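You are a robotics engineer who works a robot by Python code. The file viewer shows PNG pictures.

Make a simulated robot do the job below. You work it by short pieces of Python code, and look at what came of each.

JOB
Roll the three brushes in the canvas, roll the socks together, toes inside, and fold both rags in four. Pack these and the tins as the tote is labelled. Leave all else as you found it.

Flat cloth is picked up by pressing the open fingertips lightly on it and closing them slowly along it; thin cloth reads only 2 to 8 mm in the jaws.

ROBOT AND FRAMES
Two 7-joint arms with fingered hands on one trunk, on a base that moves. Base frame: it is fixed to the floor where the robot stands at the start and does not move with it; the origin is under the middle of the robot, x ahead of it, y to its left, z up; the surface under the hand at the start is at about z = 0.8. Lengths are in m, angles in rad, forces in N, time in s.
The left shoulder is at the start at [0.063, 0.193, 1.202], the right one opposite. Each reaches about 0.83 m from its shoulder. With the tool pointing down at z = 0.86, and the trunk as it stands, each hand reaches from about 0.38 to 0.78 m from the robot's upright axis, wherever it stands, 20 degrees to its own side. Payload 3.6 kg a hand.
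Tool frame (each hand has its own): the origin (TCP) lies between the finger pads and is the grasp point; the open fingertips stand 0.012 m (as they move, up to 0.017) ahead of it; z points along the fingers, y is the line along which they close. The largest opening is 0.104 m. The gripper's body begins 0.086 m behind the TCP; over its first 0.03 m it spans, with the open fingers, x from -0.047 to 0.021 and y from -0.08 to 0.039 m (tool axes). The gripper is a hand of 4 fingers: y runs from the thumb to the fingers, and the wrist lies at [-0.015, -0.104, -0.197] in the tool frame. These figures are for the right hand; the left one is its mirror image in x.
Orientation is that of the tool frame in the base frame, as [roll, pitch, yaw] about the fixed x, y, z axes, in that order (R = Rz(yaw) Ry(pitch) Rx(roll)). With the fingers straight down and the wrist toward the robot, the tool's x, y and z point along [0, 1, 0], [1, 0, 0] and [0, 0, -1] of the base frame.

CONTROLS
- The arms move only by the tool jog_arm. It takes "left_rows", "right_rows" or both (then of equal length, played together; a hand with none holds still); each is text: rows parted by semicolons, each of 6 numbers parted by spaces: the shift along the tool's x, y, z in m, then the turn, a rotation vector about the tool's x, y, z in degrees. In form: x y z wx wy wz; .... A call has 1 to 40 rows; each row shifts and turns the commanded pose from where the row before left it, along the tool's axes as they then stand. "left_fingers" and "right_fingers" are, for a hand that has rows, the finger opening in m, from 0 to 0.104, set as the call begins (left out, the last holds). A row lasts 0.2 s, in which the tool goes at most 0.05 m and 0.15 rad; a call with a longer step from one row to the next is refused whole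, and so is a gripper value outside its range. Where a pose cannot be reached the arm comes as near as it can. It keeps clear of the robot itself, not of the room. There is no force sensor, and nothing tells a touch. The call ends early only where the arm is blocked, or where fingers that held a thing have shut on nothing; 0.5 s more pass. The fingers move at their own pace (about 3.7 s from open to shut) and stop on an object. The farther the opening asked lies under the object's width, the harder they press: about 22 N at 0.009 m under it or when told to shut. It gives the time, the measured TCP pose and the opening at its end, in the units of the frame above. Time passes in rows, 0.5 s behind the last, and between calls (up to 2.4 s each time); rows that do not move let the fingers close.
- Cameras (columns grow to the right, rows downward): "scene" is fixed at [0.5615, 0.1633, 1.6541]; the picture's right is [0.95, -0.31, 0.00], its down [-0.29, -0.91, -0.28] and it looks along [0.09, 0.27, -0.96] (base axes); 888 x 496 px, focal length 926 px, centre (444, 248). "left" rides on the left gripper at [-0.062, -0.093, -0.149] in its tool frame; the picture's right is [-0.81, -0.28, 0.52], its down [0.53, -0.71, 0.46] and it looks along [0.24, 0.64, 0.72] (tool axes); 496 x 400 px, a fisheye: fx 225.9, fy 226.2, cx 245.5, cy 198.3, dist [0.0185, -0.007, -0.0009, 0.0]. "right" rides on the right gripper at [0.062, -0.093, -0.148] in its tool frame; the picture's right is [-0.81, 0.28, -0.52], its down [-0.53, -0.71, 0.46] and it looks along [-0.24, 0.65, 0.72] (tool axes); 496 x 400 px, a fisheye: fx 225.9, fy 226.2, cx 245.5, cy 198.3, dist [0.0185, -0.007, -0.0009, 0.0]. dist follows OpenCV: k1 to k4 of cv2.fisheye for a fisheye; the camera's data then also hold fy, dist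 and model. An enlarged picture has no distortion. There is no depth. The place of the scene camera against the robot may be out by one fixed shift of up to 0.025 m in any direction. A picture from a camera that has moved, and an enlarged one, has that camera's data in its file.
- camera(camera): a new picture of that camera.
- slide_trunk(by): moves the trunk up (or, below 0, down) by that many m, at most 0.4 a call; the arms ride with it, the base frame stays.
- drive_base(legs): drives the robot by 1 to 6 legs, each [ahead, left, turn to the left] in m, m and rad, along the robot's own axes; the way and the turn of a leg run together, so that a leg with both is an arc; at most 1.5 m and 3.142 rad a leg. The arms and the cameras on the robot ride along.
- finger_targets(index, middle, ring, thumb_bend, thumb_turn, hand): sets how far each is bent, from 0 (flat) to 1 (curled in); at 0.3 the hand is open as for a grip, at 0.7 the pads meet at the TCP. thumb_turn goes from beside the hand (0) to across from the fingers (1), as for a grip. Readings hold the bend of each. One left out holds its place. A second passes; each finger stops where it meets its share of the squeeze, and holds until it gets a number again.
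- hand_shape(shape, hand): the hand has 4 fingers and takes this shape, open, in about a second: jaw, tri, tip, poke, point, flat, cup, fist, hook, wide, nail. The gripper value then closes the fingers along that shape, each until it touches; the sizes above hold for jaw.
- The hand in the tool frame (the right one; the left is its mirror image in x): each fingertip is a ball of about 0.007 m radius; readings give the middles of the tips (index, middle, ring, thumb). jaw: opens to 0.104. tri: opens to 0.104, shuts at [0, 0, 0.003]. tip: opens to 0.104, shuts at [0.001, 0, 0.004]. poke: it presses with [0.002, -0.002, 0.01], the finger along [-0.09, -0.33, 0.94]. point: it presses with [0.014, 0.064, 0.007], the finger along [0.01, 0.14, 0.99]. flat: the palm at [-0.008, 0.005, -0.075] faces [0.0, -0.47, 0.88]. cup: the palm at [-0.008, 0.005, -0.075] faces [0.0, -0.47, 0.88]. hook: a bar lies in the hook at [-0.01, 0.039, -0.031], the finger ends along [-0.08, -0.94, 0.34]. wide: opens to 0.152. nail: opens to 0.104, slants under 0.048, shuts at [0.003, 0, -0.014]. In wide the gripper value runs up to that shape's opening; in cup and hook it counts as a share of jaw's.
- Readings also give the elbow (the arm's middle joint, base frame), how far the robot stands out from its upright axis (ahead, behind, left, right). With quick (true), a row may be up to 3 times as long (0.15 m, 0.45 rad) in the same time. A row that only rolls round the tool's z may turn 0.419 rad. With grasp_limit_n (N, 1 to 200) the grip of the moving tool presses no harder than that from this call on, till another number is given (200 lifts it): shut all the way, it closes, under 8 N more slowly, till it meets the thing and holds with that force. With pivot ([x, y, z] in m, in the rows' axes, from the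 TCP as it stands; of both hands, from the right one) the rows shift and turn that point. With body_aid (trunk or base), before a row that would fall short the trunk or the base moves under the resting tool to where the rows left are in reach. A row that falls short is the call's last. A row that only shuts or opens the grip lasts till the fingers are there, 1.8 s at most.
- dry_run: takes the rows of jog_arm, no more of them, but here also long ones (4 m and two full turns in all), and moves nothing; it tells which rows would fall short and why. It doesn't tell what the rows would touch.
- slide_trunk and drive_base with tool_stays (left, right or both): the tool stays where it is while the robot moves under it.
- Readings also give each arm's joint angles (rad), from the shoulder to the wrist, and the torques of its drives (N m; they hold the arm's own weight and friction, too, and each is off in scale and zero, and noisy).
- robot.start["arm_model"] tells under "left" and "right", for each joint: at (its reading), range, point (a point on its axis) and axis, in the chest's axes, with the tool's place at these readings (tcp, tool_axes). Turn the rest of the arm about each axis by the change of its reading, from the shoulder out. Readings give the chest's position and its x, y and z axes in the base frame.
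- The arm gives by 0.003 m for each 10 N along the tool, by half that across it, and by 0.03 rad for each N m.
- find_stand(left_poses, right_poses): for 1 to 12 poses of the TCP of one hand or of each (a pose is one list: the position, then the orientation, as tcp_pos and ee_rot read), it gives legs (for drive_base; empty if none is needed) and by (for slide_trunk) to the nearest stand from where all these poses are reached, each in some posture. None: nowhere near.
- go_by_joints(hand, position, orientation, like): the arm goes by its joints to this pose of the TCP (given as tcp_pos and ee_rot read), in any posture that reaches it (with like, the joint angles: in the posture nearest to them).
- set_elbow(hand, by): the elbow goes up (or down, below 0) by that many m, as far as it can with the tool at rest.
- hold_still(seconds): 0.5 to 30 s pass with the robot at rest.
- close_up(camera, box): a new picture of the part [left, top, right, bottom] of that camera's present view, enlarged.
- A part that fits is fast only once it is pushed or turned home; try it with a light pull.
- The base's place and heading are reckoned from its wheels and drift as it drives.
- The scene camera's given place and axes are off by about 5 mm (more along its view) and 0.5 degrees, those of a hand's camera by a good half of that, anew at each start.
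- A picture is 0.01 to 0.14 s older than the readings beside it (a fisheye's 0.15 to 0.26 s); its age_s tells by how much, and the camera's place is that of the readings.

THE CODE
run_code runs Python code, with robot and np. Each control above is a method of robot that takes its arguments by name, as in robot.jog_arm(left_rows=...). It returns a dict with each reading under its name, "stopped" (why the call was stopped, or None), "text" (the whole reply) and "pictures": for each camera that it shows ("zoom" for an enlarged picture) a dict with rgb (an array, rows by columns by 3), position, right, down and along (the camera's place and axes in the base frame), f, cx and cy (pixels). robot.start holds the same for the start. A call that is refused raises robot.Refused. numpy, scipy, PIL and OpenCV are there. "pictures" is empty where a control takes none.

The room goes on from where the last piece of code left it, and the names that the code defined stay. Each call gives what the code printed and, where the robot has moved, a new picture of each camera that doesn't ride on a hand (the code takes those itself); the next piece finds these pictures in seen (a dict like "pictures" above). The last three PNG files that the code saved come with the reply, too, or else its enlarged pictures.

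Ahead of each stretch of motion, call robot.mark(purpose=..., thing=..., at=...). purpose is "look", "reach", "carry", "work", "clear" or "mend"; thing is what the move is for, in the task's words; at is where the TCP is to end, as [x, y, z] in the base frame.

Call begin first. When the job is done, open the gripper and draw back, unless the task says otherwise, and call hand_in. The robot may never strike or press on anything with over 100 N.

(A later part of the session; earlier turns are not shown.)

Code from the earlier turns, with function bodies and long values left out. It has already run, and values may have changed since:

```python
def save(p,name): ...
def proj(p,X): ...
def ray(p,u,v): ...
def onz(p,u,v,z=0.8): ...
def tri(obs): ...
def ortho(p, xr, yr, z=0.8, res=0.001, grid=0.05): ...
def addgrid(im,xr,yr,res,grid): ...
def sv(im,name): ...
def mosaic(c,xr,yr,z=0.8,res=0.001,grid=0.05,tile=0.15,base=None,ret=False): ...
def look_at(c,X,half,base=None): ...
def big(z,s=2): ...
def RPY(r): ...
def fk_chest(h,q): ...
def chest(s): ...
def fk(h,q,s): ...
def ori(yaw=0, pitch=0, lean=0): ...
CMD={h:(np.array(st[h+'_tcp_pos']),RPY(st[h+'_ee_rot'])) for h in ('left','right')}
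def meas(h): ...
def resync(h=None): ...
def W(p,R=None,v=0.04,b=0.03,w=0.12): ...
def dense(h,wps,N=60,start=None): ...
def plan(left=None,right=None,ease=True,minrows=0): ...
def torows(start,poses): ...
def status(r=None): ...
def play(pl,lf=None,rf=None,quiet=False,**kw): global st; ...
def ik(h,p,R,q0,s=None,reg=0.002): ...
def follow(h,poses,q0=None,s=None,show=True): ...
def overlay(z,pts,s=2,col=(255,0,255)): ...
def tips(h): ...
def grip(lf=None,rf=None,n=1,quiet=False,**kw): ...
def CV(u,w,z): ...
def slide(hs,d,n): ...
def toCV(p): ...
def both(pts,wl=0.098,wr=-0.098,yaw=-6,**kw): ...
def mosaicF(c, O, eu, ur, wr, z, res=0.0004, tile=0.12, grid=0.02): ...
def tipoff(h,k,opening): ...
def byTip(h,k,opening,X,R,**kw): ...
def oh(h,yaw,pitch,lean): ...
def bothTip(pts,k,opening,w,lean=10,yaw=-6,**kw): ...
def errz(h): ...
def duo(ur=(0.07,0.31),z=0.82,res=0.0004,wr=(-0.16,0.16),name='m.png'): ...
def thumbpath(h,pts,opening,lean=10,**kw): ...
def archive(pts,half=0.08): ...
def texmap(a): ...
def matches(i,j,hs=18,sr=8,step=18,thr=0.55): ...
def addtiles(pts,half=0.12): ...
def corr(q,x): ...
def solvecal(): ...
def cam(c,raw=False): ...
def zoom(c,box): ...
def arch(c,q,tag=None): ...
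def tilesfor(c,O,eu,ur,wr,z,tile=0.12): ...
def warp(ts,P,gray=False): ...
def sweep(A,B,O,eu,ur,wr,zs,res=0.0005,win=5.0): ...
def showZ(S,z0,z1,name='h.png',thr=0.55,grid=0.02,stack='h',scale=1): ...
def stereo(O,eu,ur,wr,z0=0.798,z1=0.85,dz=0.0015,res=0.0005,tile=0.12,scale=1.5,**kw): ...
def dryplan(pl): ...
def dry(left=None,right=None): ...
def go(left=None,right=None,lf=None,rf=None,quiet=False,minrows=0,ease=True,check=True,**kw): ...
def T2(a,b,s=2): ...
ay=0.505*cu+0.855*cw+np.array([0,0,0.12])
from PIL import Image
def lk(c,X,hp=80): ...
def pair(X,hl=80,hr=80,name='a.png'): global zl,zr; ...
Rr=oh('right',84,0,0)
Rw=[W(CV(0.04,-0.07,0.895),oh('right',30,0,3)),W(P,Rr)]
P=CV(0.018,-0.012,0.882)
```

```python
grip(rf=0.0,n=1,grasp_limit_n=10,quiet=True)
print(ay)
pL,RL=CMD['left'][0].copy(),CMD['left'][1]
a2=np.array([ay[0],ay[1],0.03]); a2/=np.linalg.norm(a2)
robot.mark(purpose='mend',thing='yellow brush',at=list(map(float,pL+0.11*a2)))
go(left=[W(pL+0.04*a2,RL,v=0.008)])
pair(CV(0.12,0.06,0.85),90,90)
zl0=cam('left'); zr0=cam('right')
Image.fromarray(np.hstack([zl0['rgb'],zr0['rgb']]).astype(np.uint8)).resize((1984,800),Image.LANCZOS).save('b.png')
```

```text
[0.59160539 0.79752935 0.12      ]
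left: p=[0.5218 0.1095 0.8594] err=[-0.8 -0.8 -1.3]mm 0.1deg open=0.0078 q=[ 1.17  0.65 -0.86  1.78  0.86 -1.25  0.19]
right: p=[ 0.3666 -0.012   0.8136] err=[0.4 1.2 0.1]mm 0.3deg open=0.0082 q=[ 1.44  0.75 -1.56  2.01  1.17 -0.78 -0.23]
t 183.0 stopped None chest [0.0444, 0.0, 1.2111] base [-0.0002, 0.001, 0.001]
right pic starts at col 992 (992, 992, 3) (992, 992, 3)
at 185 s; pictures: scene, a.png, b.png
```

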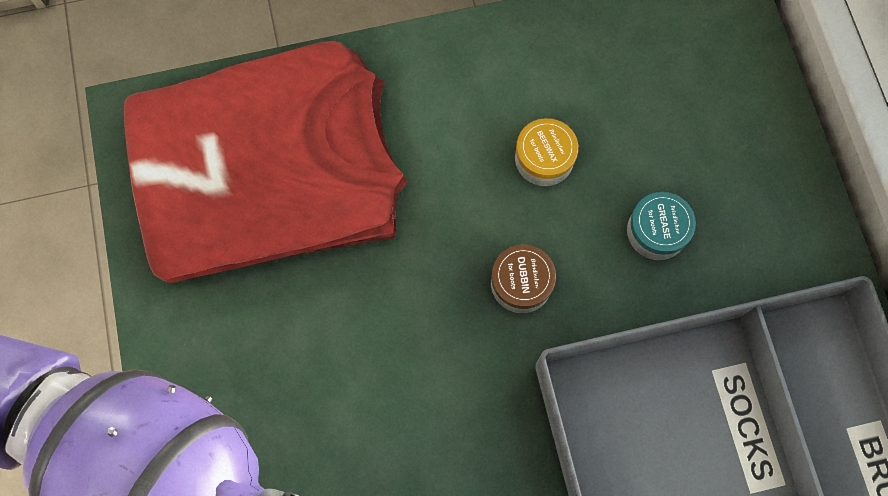

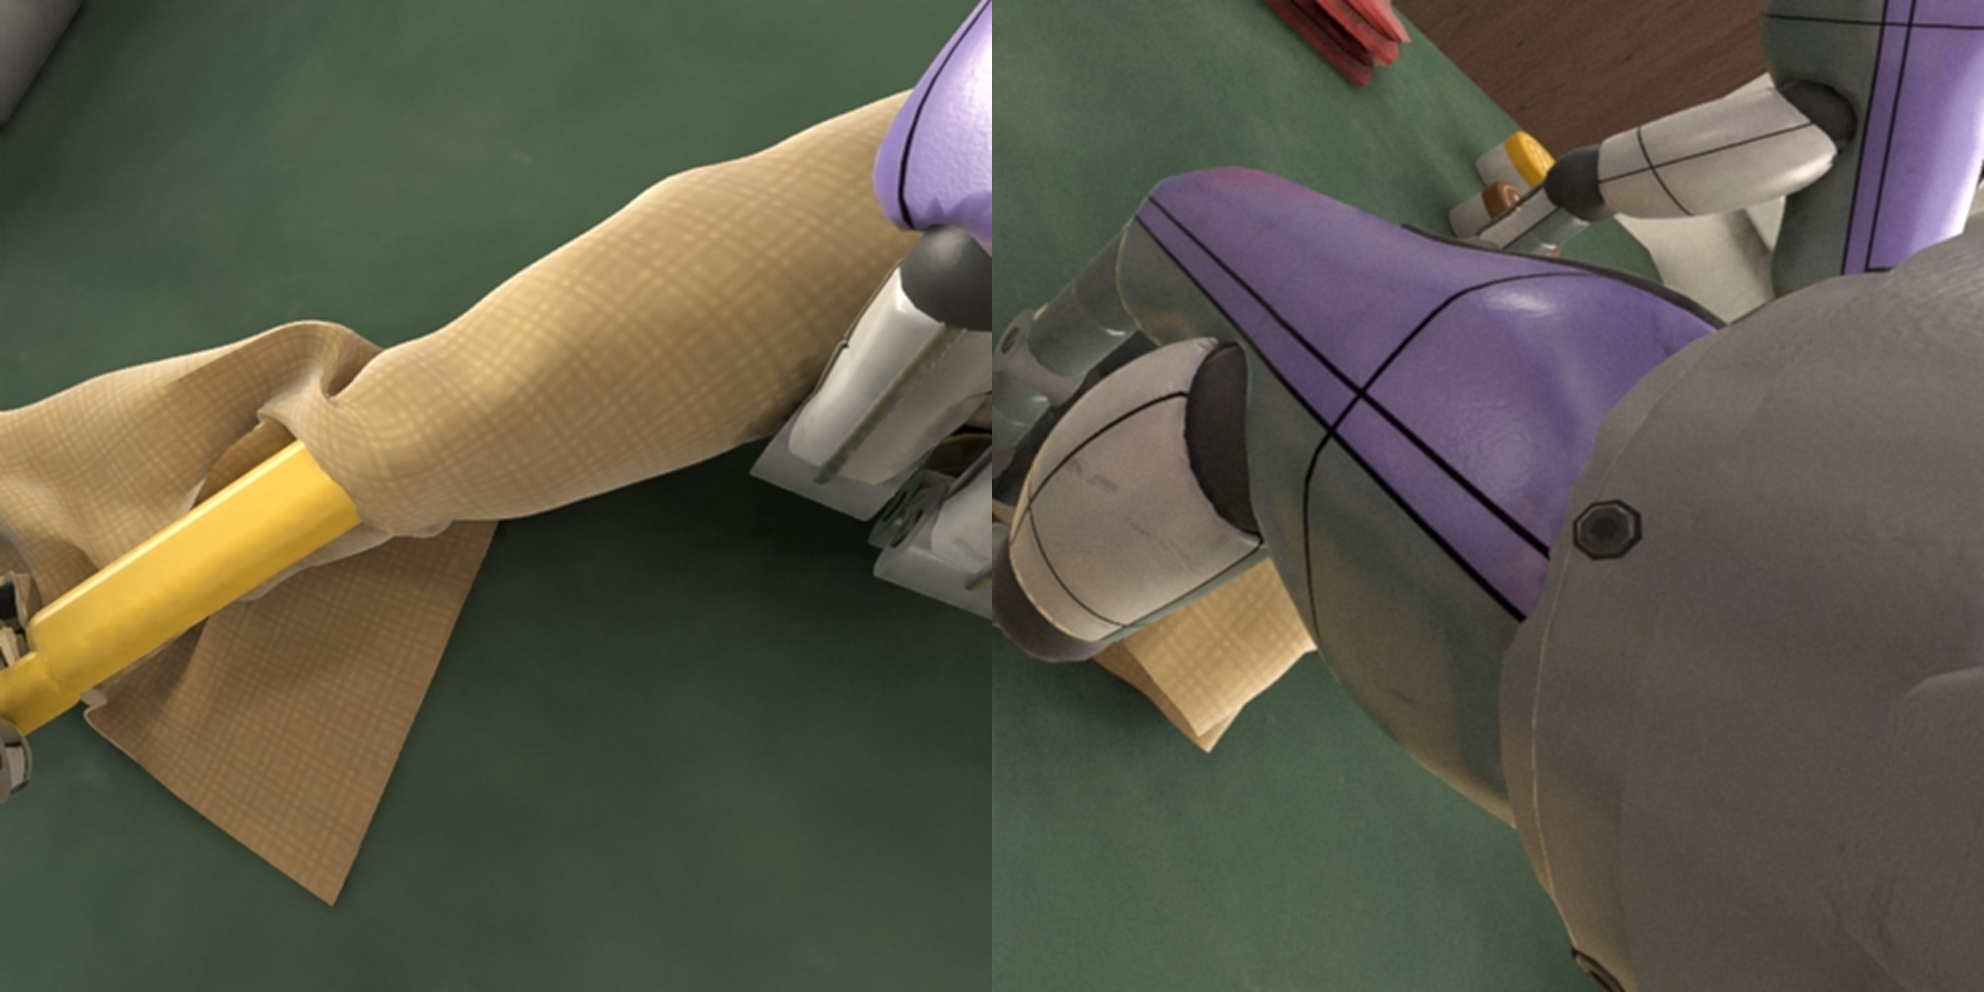

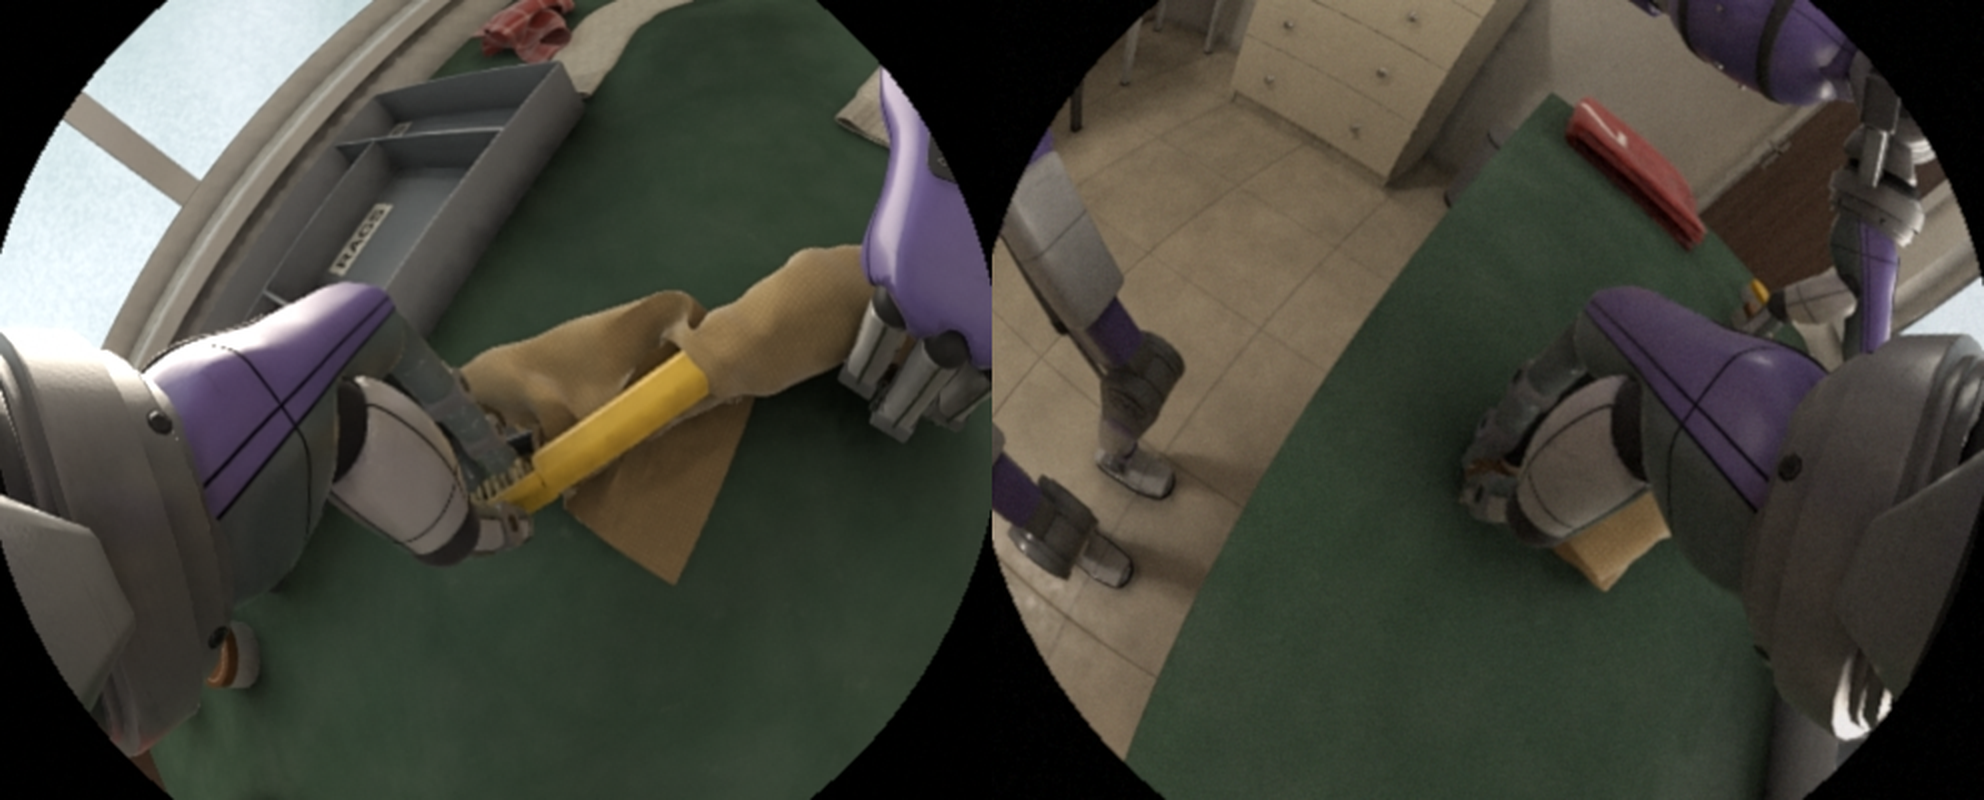

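```python
def both_raw(name='b.png'):
    global zl0,zr0
    zl0=cam('left'); zr0=cam('right')
    Image.fromarray(np.hstack([zl0['rgb'],zr0['rgb']]).astype(np.uint8)).resize((1984,800),Image.LANCZOS).save(name)
a3=np.array([0.55,0.835,0.0])
p1=CMD['left'][0].copy()
go(left=[W(p1+0.07*a3,RL,v=0.012)])
both_raw()
zl=lk('left',CV(0.14,0.07,0.84),85); sv(big(zl),'a.png')
```

```text
left: p=[0.5604 0.1687 0.8598] err=[-0.7 -0.1 -0.9]mm 0.1deg open=0.0082 q=[ 1.21  0.69 -0.81  1.59  1.   -1.2  -0.03]
right: p=[ 0.3656 -0.0124  0.8128] err=[-0.6  0.8 -0.7]mm 0.3deg open=0.008 q=[ 1.44  0.75 -1.56  2.02  1.16 -0.78 -0.22]
t 189.4 stopped None chest [0.0443, 0.0, 1.2111] base [-0.0002, 0.001, 0.001]
at 191 s; pictures: scene, b.png, a.png
```

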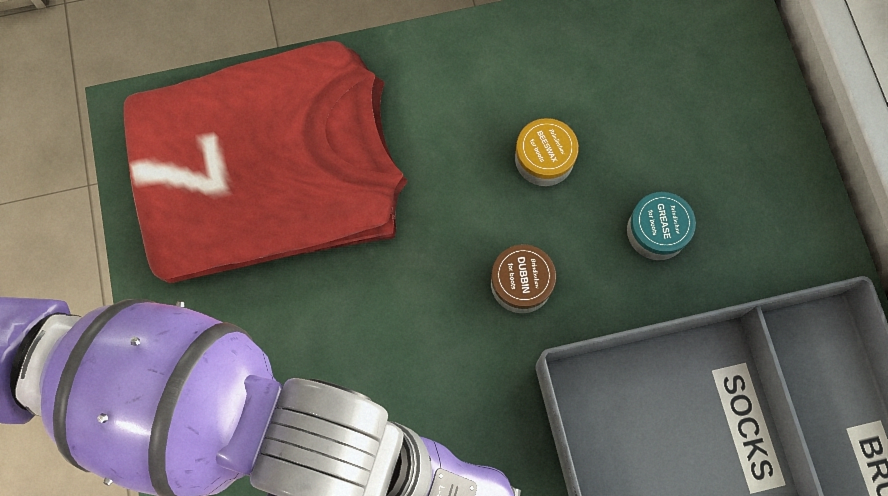

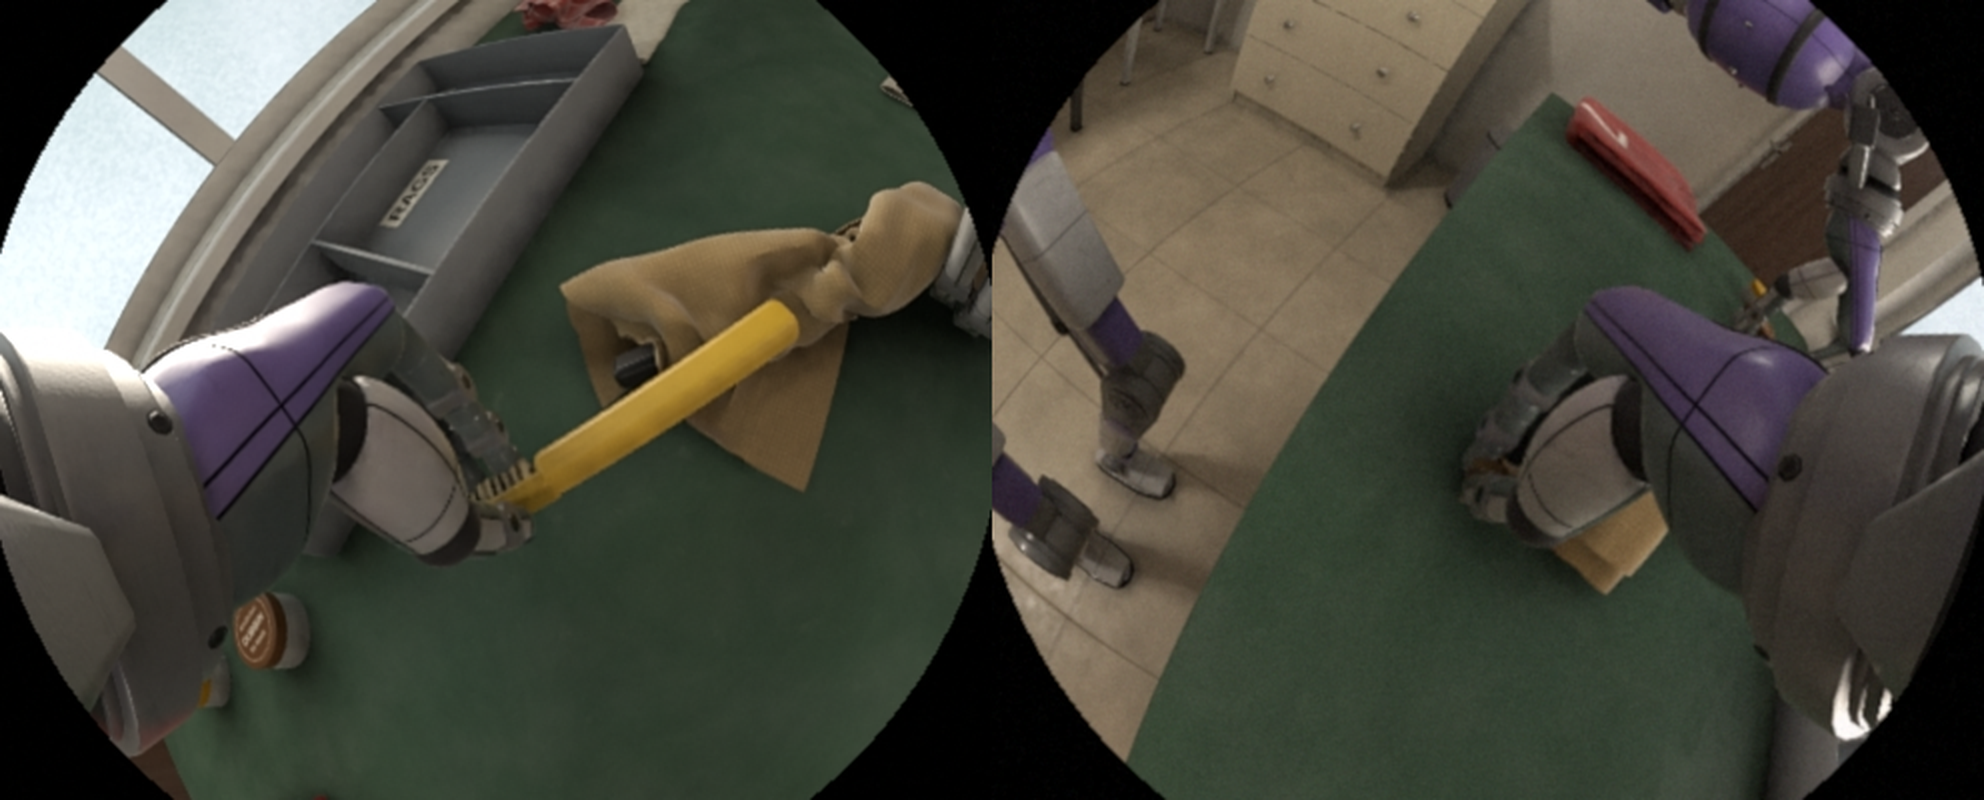

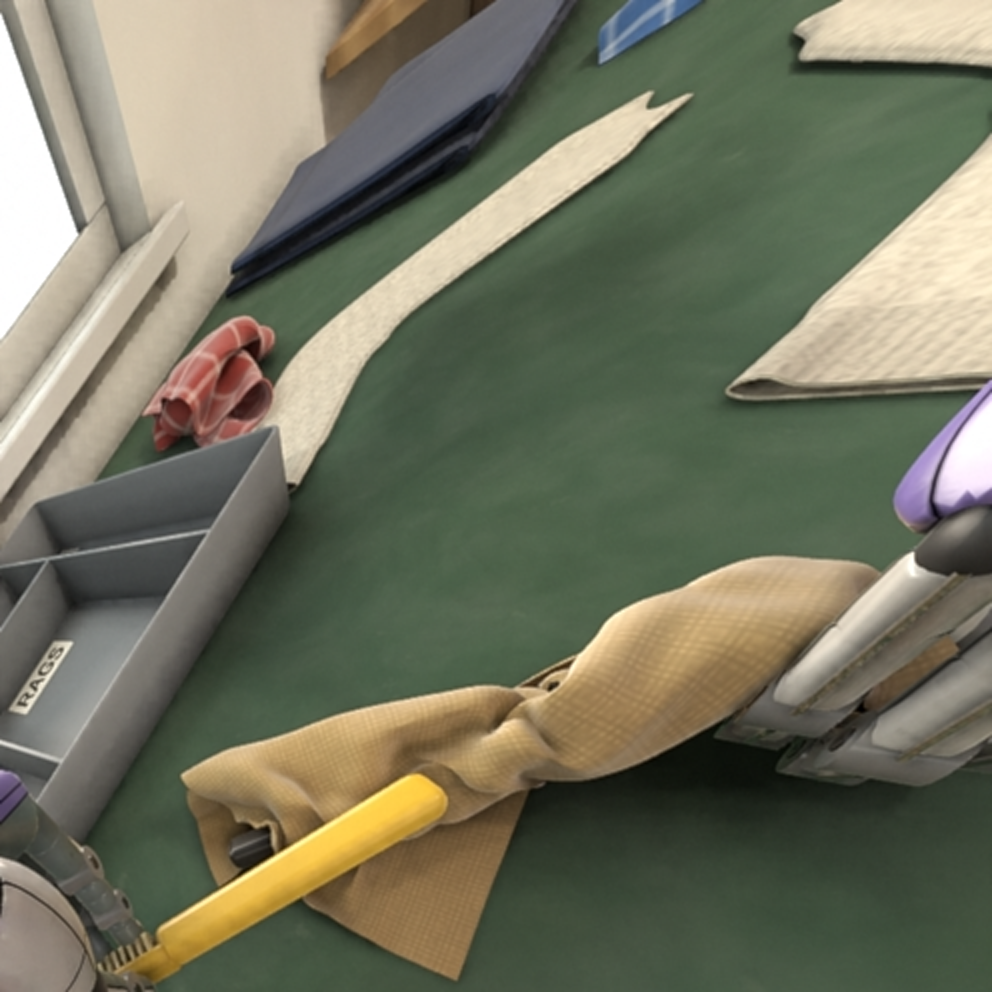

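```python
s=robot.camera(camera='scene')['pictures']['scene']
print(onz(s,165,280,0.8),onz(s,395,238,0.8),onz(s,522,300,0.8))
# handle end estimate from left picture, using known distance from TCP
pm,Rm=meas('left')[:2]
o=np.array(zl['position']); d=np.ravel(ray(zl,435/2,797/2)[1]) if isinstance(ray(zl,435/2,797/2),tuple) else np.ravel(ray(zl,435/2,797/2))
for zz in [0.84,0.85,0.86,0.87]:
    X=onz(zl,435/2,797/2,zz); print(zz,X,np.linalg.norm(X-pm), np.degrees(np.arctan2(*(pm-X)[[1,0]])))
```

```text
[0.3759268  0.45498509 0.8       ] [0.59675224 0.42809903 0.8       ] [0.69335235 0.33261737 0.8       ]
0.84 [0.47336673 0.05504752 0.84      ] 0.1445119960892571 52.55568033686423
0.85 [0.47270804 0.06108006 0.85      ] 0.13916885863780962 50.8258196994149
0.86 [0.47204936 0.0671126  0.86      ] 0.13463237444548107 48.986490536161135
0.87 [0.47139067 0.07314514 0.87      ] 0.13098638141629165 47.031132030043544
at 191 s; pictures: none, as the robot has not moved
```

```python
Rp=oh('left',-5,-6,2)
robot.mark(purpose='mend',thing='yellow brush',at=[0.585,0.35,0.815])
go(left=[W([0.578,0.27,0.865],oh('left',-20,-6,1),v=0.035),W([0.585,0.35,0.845],Rp,v=0.03,b=0.015),W([0.585,0.35,0.8145],Rp,v=0.012)])
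grip(lf=0.04,n=1,quiet=True)
robot.mark(purpose='mend',thing='black brush',at=[0.53,0.12,0.86])
go(left=[W([0.585,0.35,0.86],Rp,v=0.03,b=0.02),W([0.55,0.20,0.885],oh('left',-25,-6,0))])
both_raw()
zl=lk('left',CV(0.14,0.05,0.82),70); sv(big(zl),'a.png')
```

```text
left: p=[0.5843 0.3496 0.8148] err=[-0.7 -0.4  0.3]mm 0.1deg open=0.0084 q=[ 1.1   0.84 -0.67  1.31  0.97 -1.    0.14]
right: p=[ 0.3657 -0.0124  0.8131] err=[-0.5  0.8 -0.4]mm 0.3deg open=0.008 q=[ 1.44  0.75 -1.56  2.01  1.16 -0.78 -0.22]
t 193.1 stopped None chest [0.0439, -0.0002, 1.2117] base [-0.0002, 0.001, 0.001]
left: p=[0.5487 0.1995 0.8843] err=[-1.3 -0.5 -0.7]mm 0.5deg open=0.0403 q=[ 1.19  0.79 -0.77  1.73  0.93 -1.25  0.22]
right: p=[ 0.3659 -0.0123  0.813 ] err=[-0.3  0.9 -0.5]mm 0.3deg open=0.008 q=[ 1.44  0.75 -1.56  2.02  1.16 -0.78 -0.22]
t 196.7 stopped None chest [0.0444, -0.0, 1.2108] base [-0.0002, 0.001, 0.001]
at 197 s; pictures: scene, b.png, a.png
```

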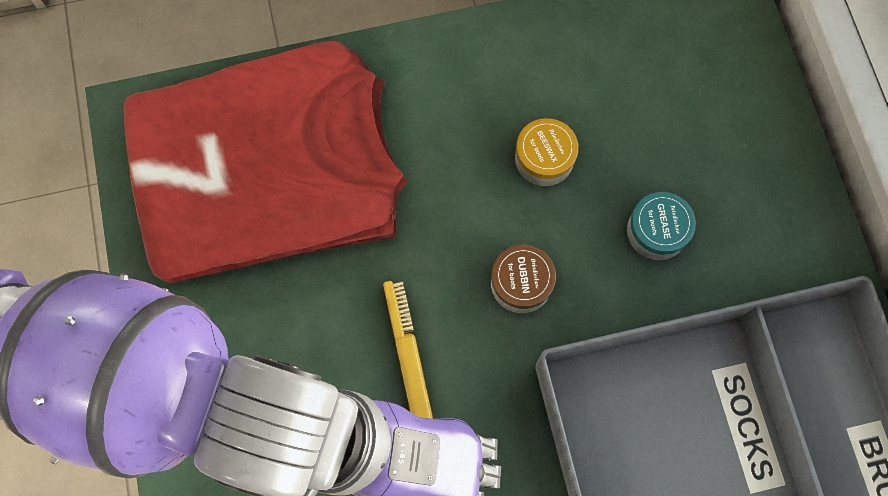

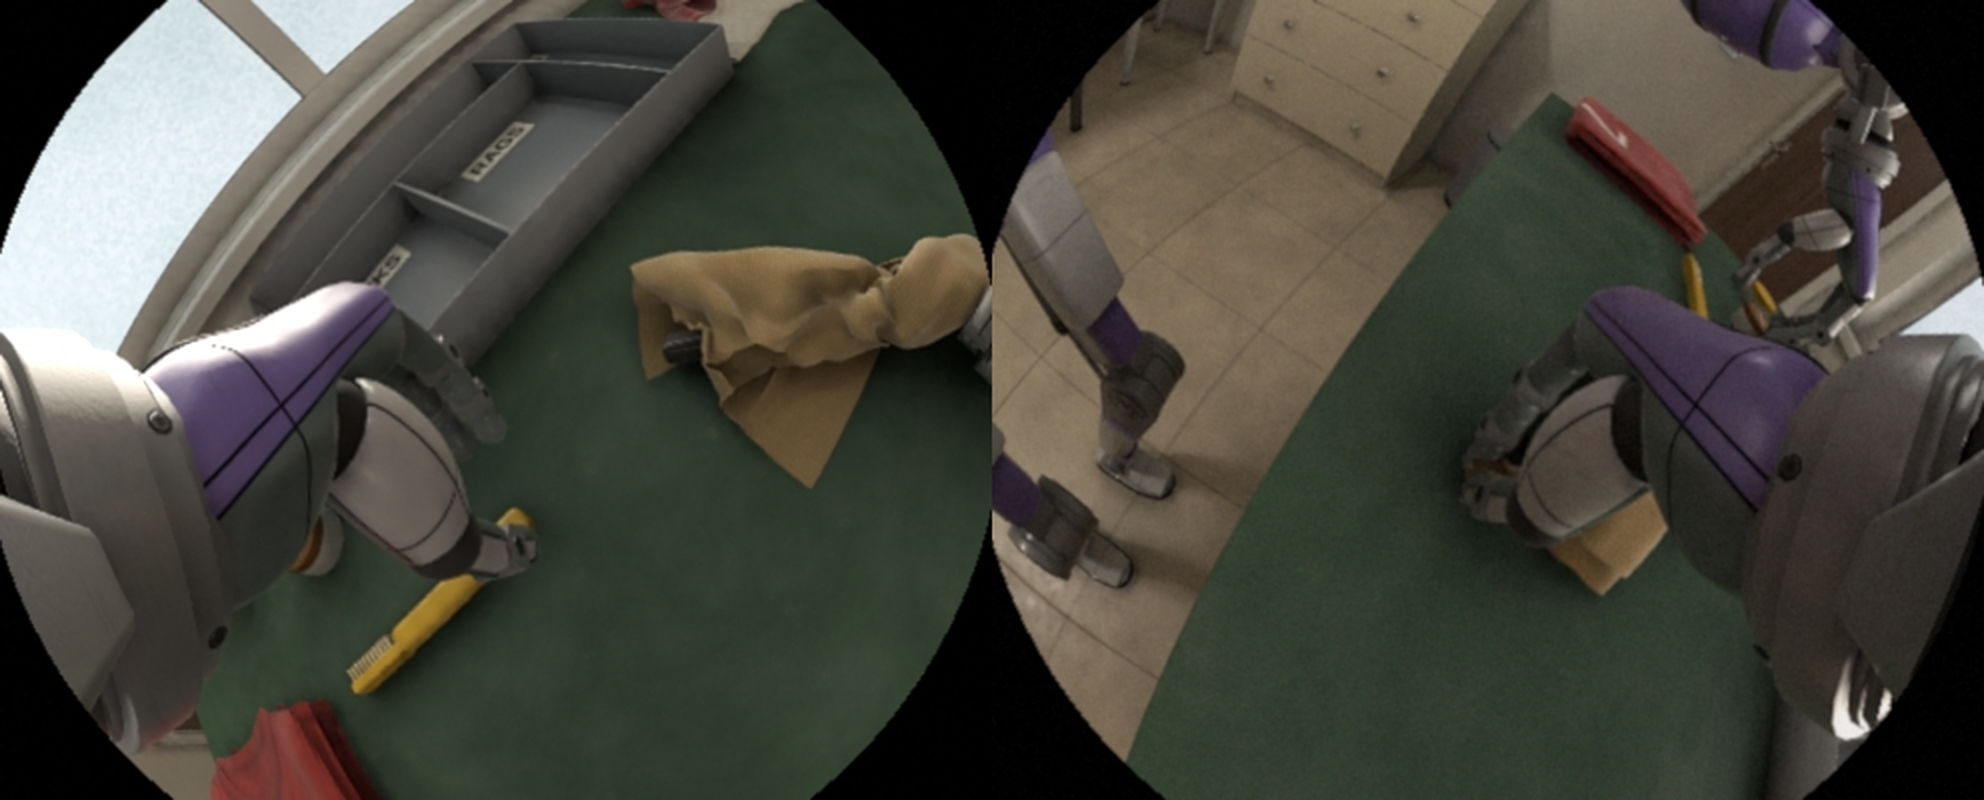

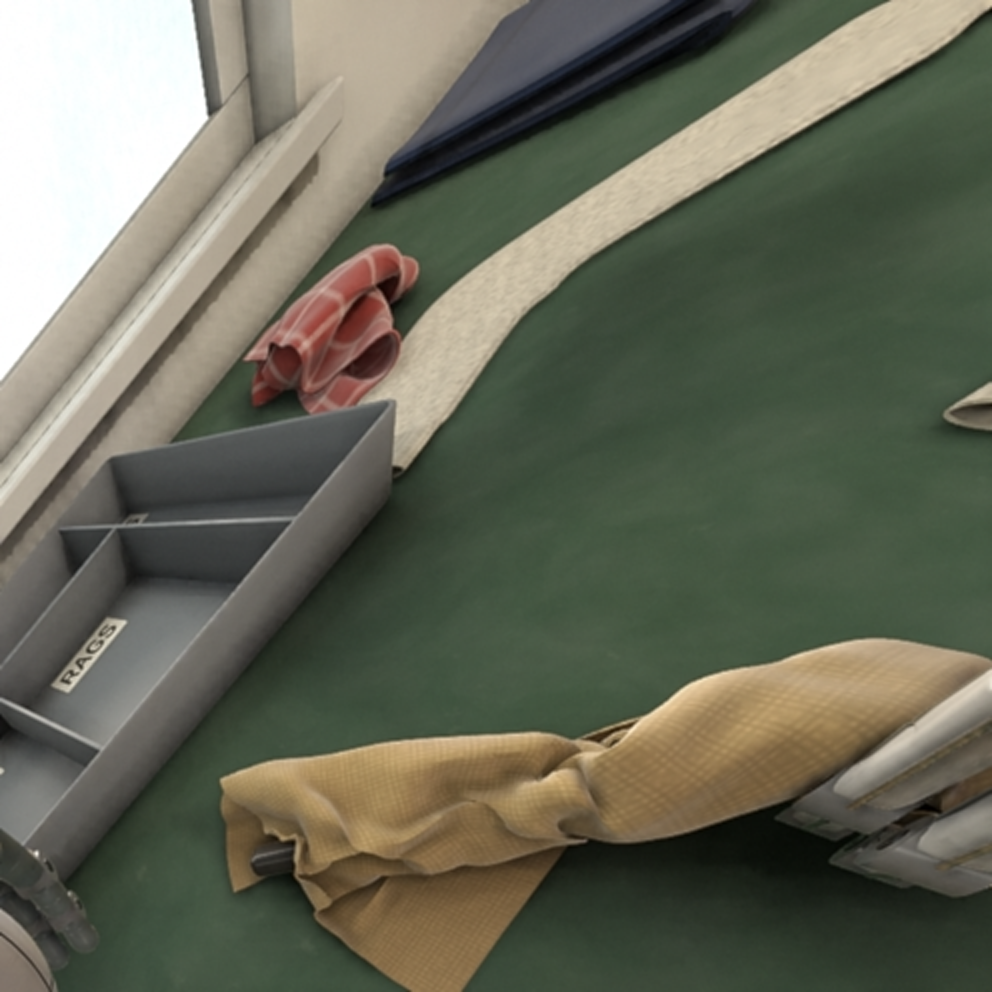

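```python
zA=zoom('left',[300,105,440,245]); sv(big(zA),'a.png')
zB=zoom('left',[400,95,480,175]); sv(big(zB),'b.png')
```

```text
at 197 s; pictures: a.png, b.png
```

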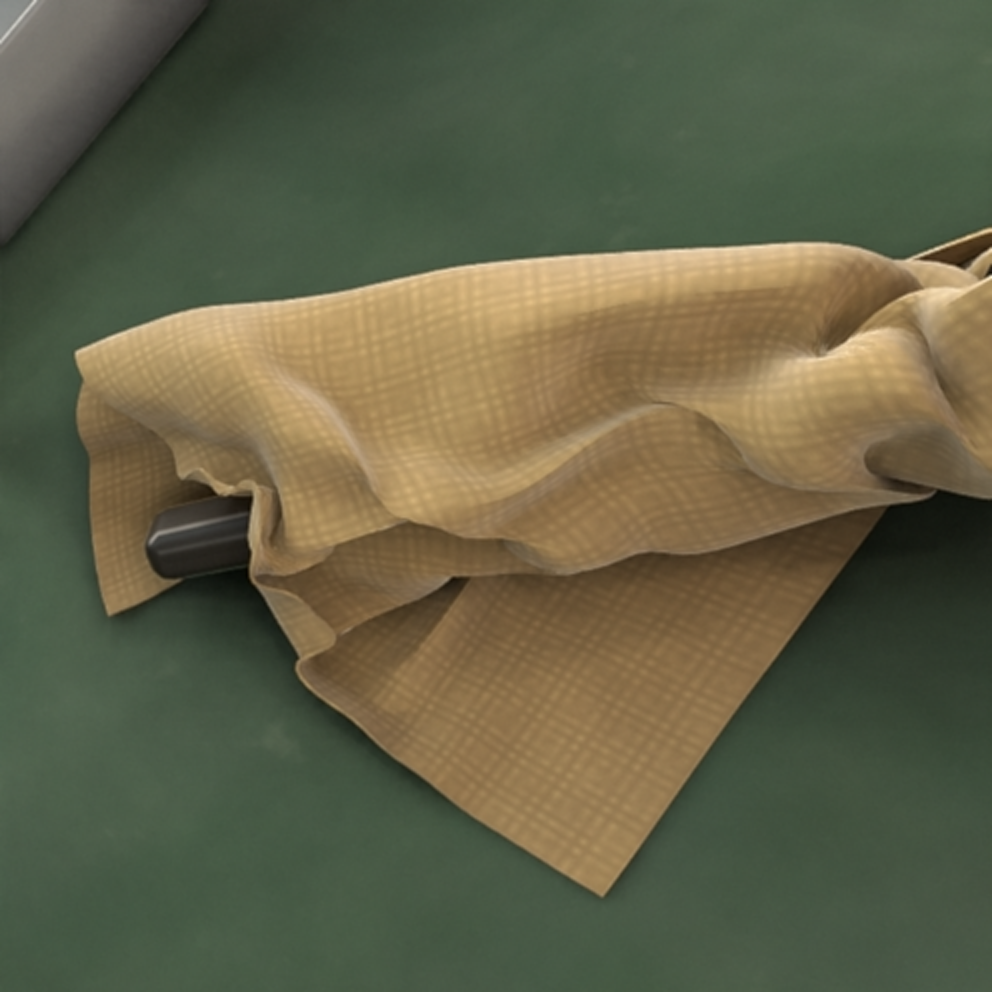

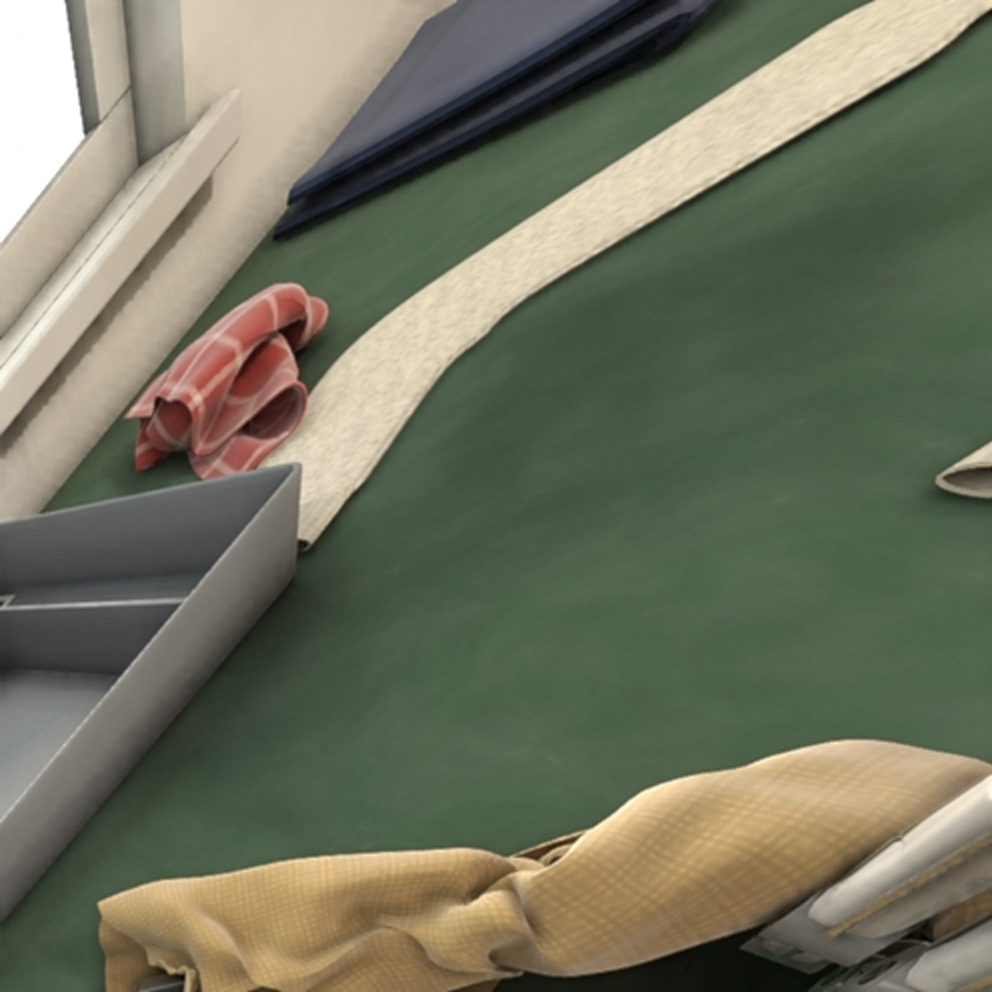

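```python
for zz in [0.805,0.815,0.825,0.835]:
    print(zz,toCV(onz(zA,155/2,545/2,zz)),toCV(onz(zA,250/2,530/2,zz)),toCV(onz(zA,110/2,615/2,zz)),toCV(onz(zA,76/2,353/2,zz)))
go(left=[W(CV(0.19,0.125,0.875),oh('left',-42,-6,0))],lf=0.035)
zl=lk('left',CV(0.175,0.08,0.82),70); sv(big(zl),'a.png')
```

```text
0.805 [0.20913934 0.11494791 0.805     ] [0.19324836 0.10014453 0.805     ] [0.2055261  0.13603113 0.805     ] [0.2671784  0.07838801 0.805     ]
0.815 [0.20441694 0.11809249 0.815     ] [0.18919699 0.10391422 0.815     ] [0.20095627 0.13828543 0.815     ] [0.26000516 0.08307642 0.815     ]
0.825 [0.19969453 0.12123708 0.825     ] [0.18514562 0.10768391 0.825     ] [0.19638645 0.14053972 0.825     ] [0.25283192 0.08776483 0.825     ]
0.835 [0.19497213 0.12438166 0.835     ] [0.18109425 0.1114536  0.835     ] [0.19181662 0.14279402 0.835     ] [0.24565869 0.09245324 0.835     ]
left: p=[0.5373 0.0994 0.8744] err=[-0.7 -1.1 -0.6]mm 0.2deg open=0.0357 q=[ 1.24  0.61 -0.87  1.7   0.94 -1.27  0.06]
right: p=[ 0.3658 -0.0122  0.813 ] err=[-0.4  1.  -0.5]mm 0.3deg open=0.008 q=[ 1.44  0.75 -1.56  2.02  1.16 -0.78 -0.22]
t 198.6 stopped None chest [0.0444, -0.0, 1.2108] base [-0.0002, 0.001, 0.001]
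at 199 s; pictures: scene, a.png
```

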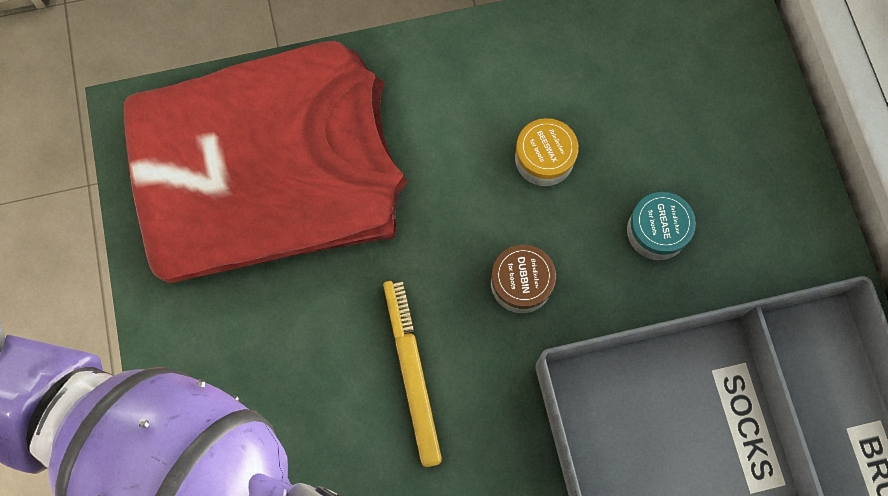

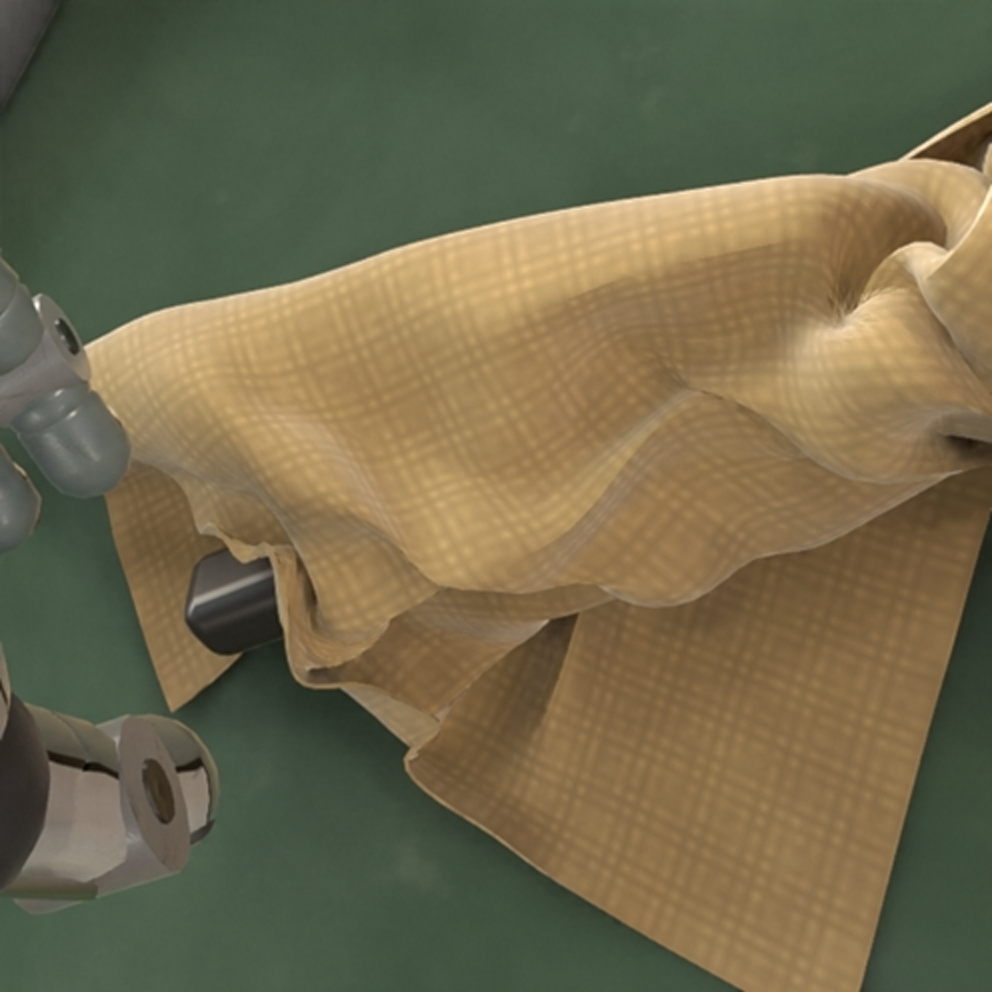

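```python
def T3(A,a,B,b):
    X,e=tri([(A,a[0]/2,a[1]/2),(B,b[0]/2,b[1]/2)]); return np.round(toCV(X),4),np.round(e,4)
for a,b,n in [((157,544),(197,602),'ridge end'),((248,530),(270,576),'ridge at cloth'),((110,615),(172,711),'corner'),((250,482),(272,545),'edge'),((297,672),(407,765),'edge2'),((180,478),(200,531),'edge3'),((822,355),(845,318),'dimple'),((680,402),(700,390),'fold')]:
    print(n,T3(zA,a,zl,b))
```

```text
ridge end (array([0.2062, 0.1167, 0.8129]), array([0.0009, 0.0009]))
ridge at cloth (array([0.187 , 0.108 , 0.8277]), array([0.0025, 0.0025]))
corner (array([0.206 , 0.1359, 0.8045]), array([0.0003, 0.0003]))
edge (array([0.1869, 0.1035, 0.8379]), array([0.0001, 0.0001]))
edge2 (array([0.163 , 0.124 , 0.8066]), array([0.0005, 0.0005]))
edge3 (array([0.2047, 0.1058, 0.8282]), array([0., 0.]))
dimple (array([0.1241, 0.0464, 0.8476]), array([0.0001, 0.0001]))
fold (array([0.1356, 0.0617, 0.8477]), array([0.0009, 0.0009]))
at 199 s; pictures: none, as the robot has not moved
```

```python
def curve_match(A,ptsA,B,b):
    best=None
    P=np.array(ptsA,float)
    for i in range(len(P)-1):
        for s_ in np.linspace(0,1,30):
            a=P[i]*(1-s_)+P[i+1]*s_
            X,e=tri([(A,a[0]/2,a[1]/2),(B,b[0]/2,b[1]/2)])
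            if best is None or e.sum()<best[0]: best=(e.sum(),np.round(toCV(X),4),a)
    return best
E=np.array([0.206,0.117]); av=np.array([0.8,0.6]); nv=np.array([0.6,-0.8])
edgeA=[(110,615),(95,540),(88,470),(78,425),(82,385),(76,353)]
for b in [(150,640),(125,570),(105,497)]:
    r_=curve_match(zA,edgeA,zl,b); print(b,r_, (r_[1][:2]-E)@av,(r_[1][:2]-E)@nv)
topA=[(76,353),(100,398),(135,420),(165,438),(180,478)]
for b in [(135,462),(178,478)]:
    r_=curve_match(zA,topA,zl,b); print(b,r_, (r_[1][:2]-E)@av,(r_[1][:2]-E)@nv)
z2=lk('left',CV(0.20,0.112,0.815),30); sv(big(z2),'a.png')
```

```text
(150, 640) (np.float64(0.0), array([0.2168, 0.1267, 0.8046]), array([100.17241379, 565.86206897])) 0.014460000000000004 -0.0012799999999999984
(125, 570) (np.float64(0.0002), array([0.2264, 0.1175, 0.808 ]), array([ 92.5862069 , 515.86206897])) 0.016619999999999992 0.011840000000000012
(105, 497) (np.float64(0.0002), array([0.2373, 0.1069, 0.8091]), array([ 86.96551724, 465.34482759])) 0.018980000000000014 0.026860000000000023
(135, 462) (np.float64(0.0), array([0.2197, 0.1003, 0.8327]), array([140.17241379, 423.10344828])) 0.0009400000000000114 0.021580000000000016
(178, 478) (np.float64(0.0), array([0.2143, 0.0991, 0.8263]), array([167.06896552, 443.51724138])) -0.0041000000000000055 0.01930000000000001
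at 202 s; pictures: a.png
```

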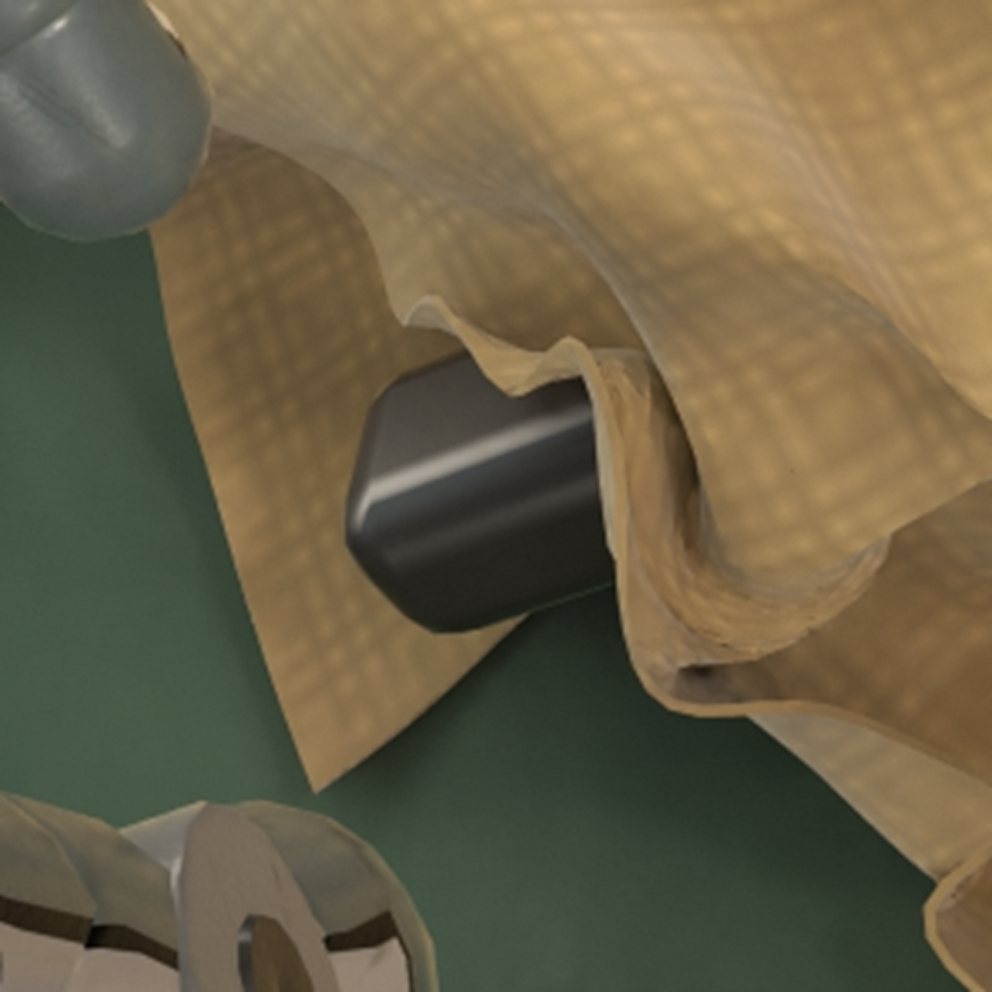

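```python
Rb=oh('left',-59,0,0)
def EP(a,n,z): 
    q=E+a*av+n*nv; return CV(q[0],q[1],z)
robot.mark(purpose='mend',thing='black brush',at=list(map(float,EP(-0.007,0.003,0.818))))
go(left=[W(EP(0.016,0.003,0.85),Rb,v=0.025,b=0.01),W(EP(0.013,0.003,0.8195),Rb,v=0.012,b=0.004),W(EP(-0.007,0.003,0.8185),Rb,v=0.007)],lf=0.028)
zl=lk('left',EP(-0.01,0,0.815),45); sv(big(zl),'a.png')
```

```text
left: p=[0.5476 0.0842 0.8178] err=[-1.  -0.5 -0.7]mm 0.2deg open=0.0292 q=[ 1.19  0.56 -0.9   1.48  1.16 -1.04 -0.44]
right: p=[ 0.3659 -0.0123  0.8129] err=[-0.3  0.9 -0.6]mm 0.3deg open=0.0055 q=[ 1.44  0.75 -1.56  2.02  1.16 -0.78 -0.22]
t 204.2 stopped None chest [0.0445, -0.0, 1.2107] base [-0.0002, 0.001, 0.001]
at 205 s; pictures: scene, a.png
```

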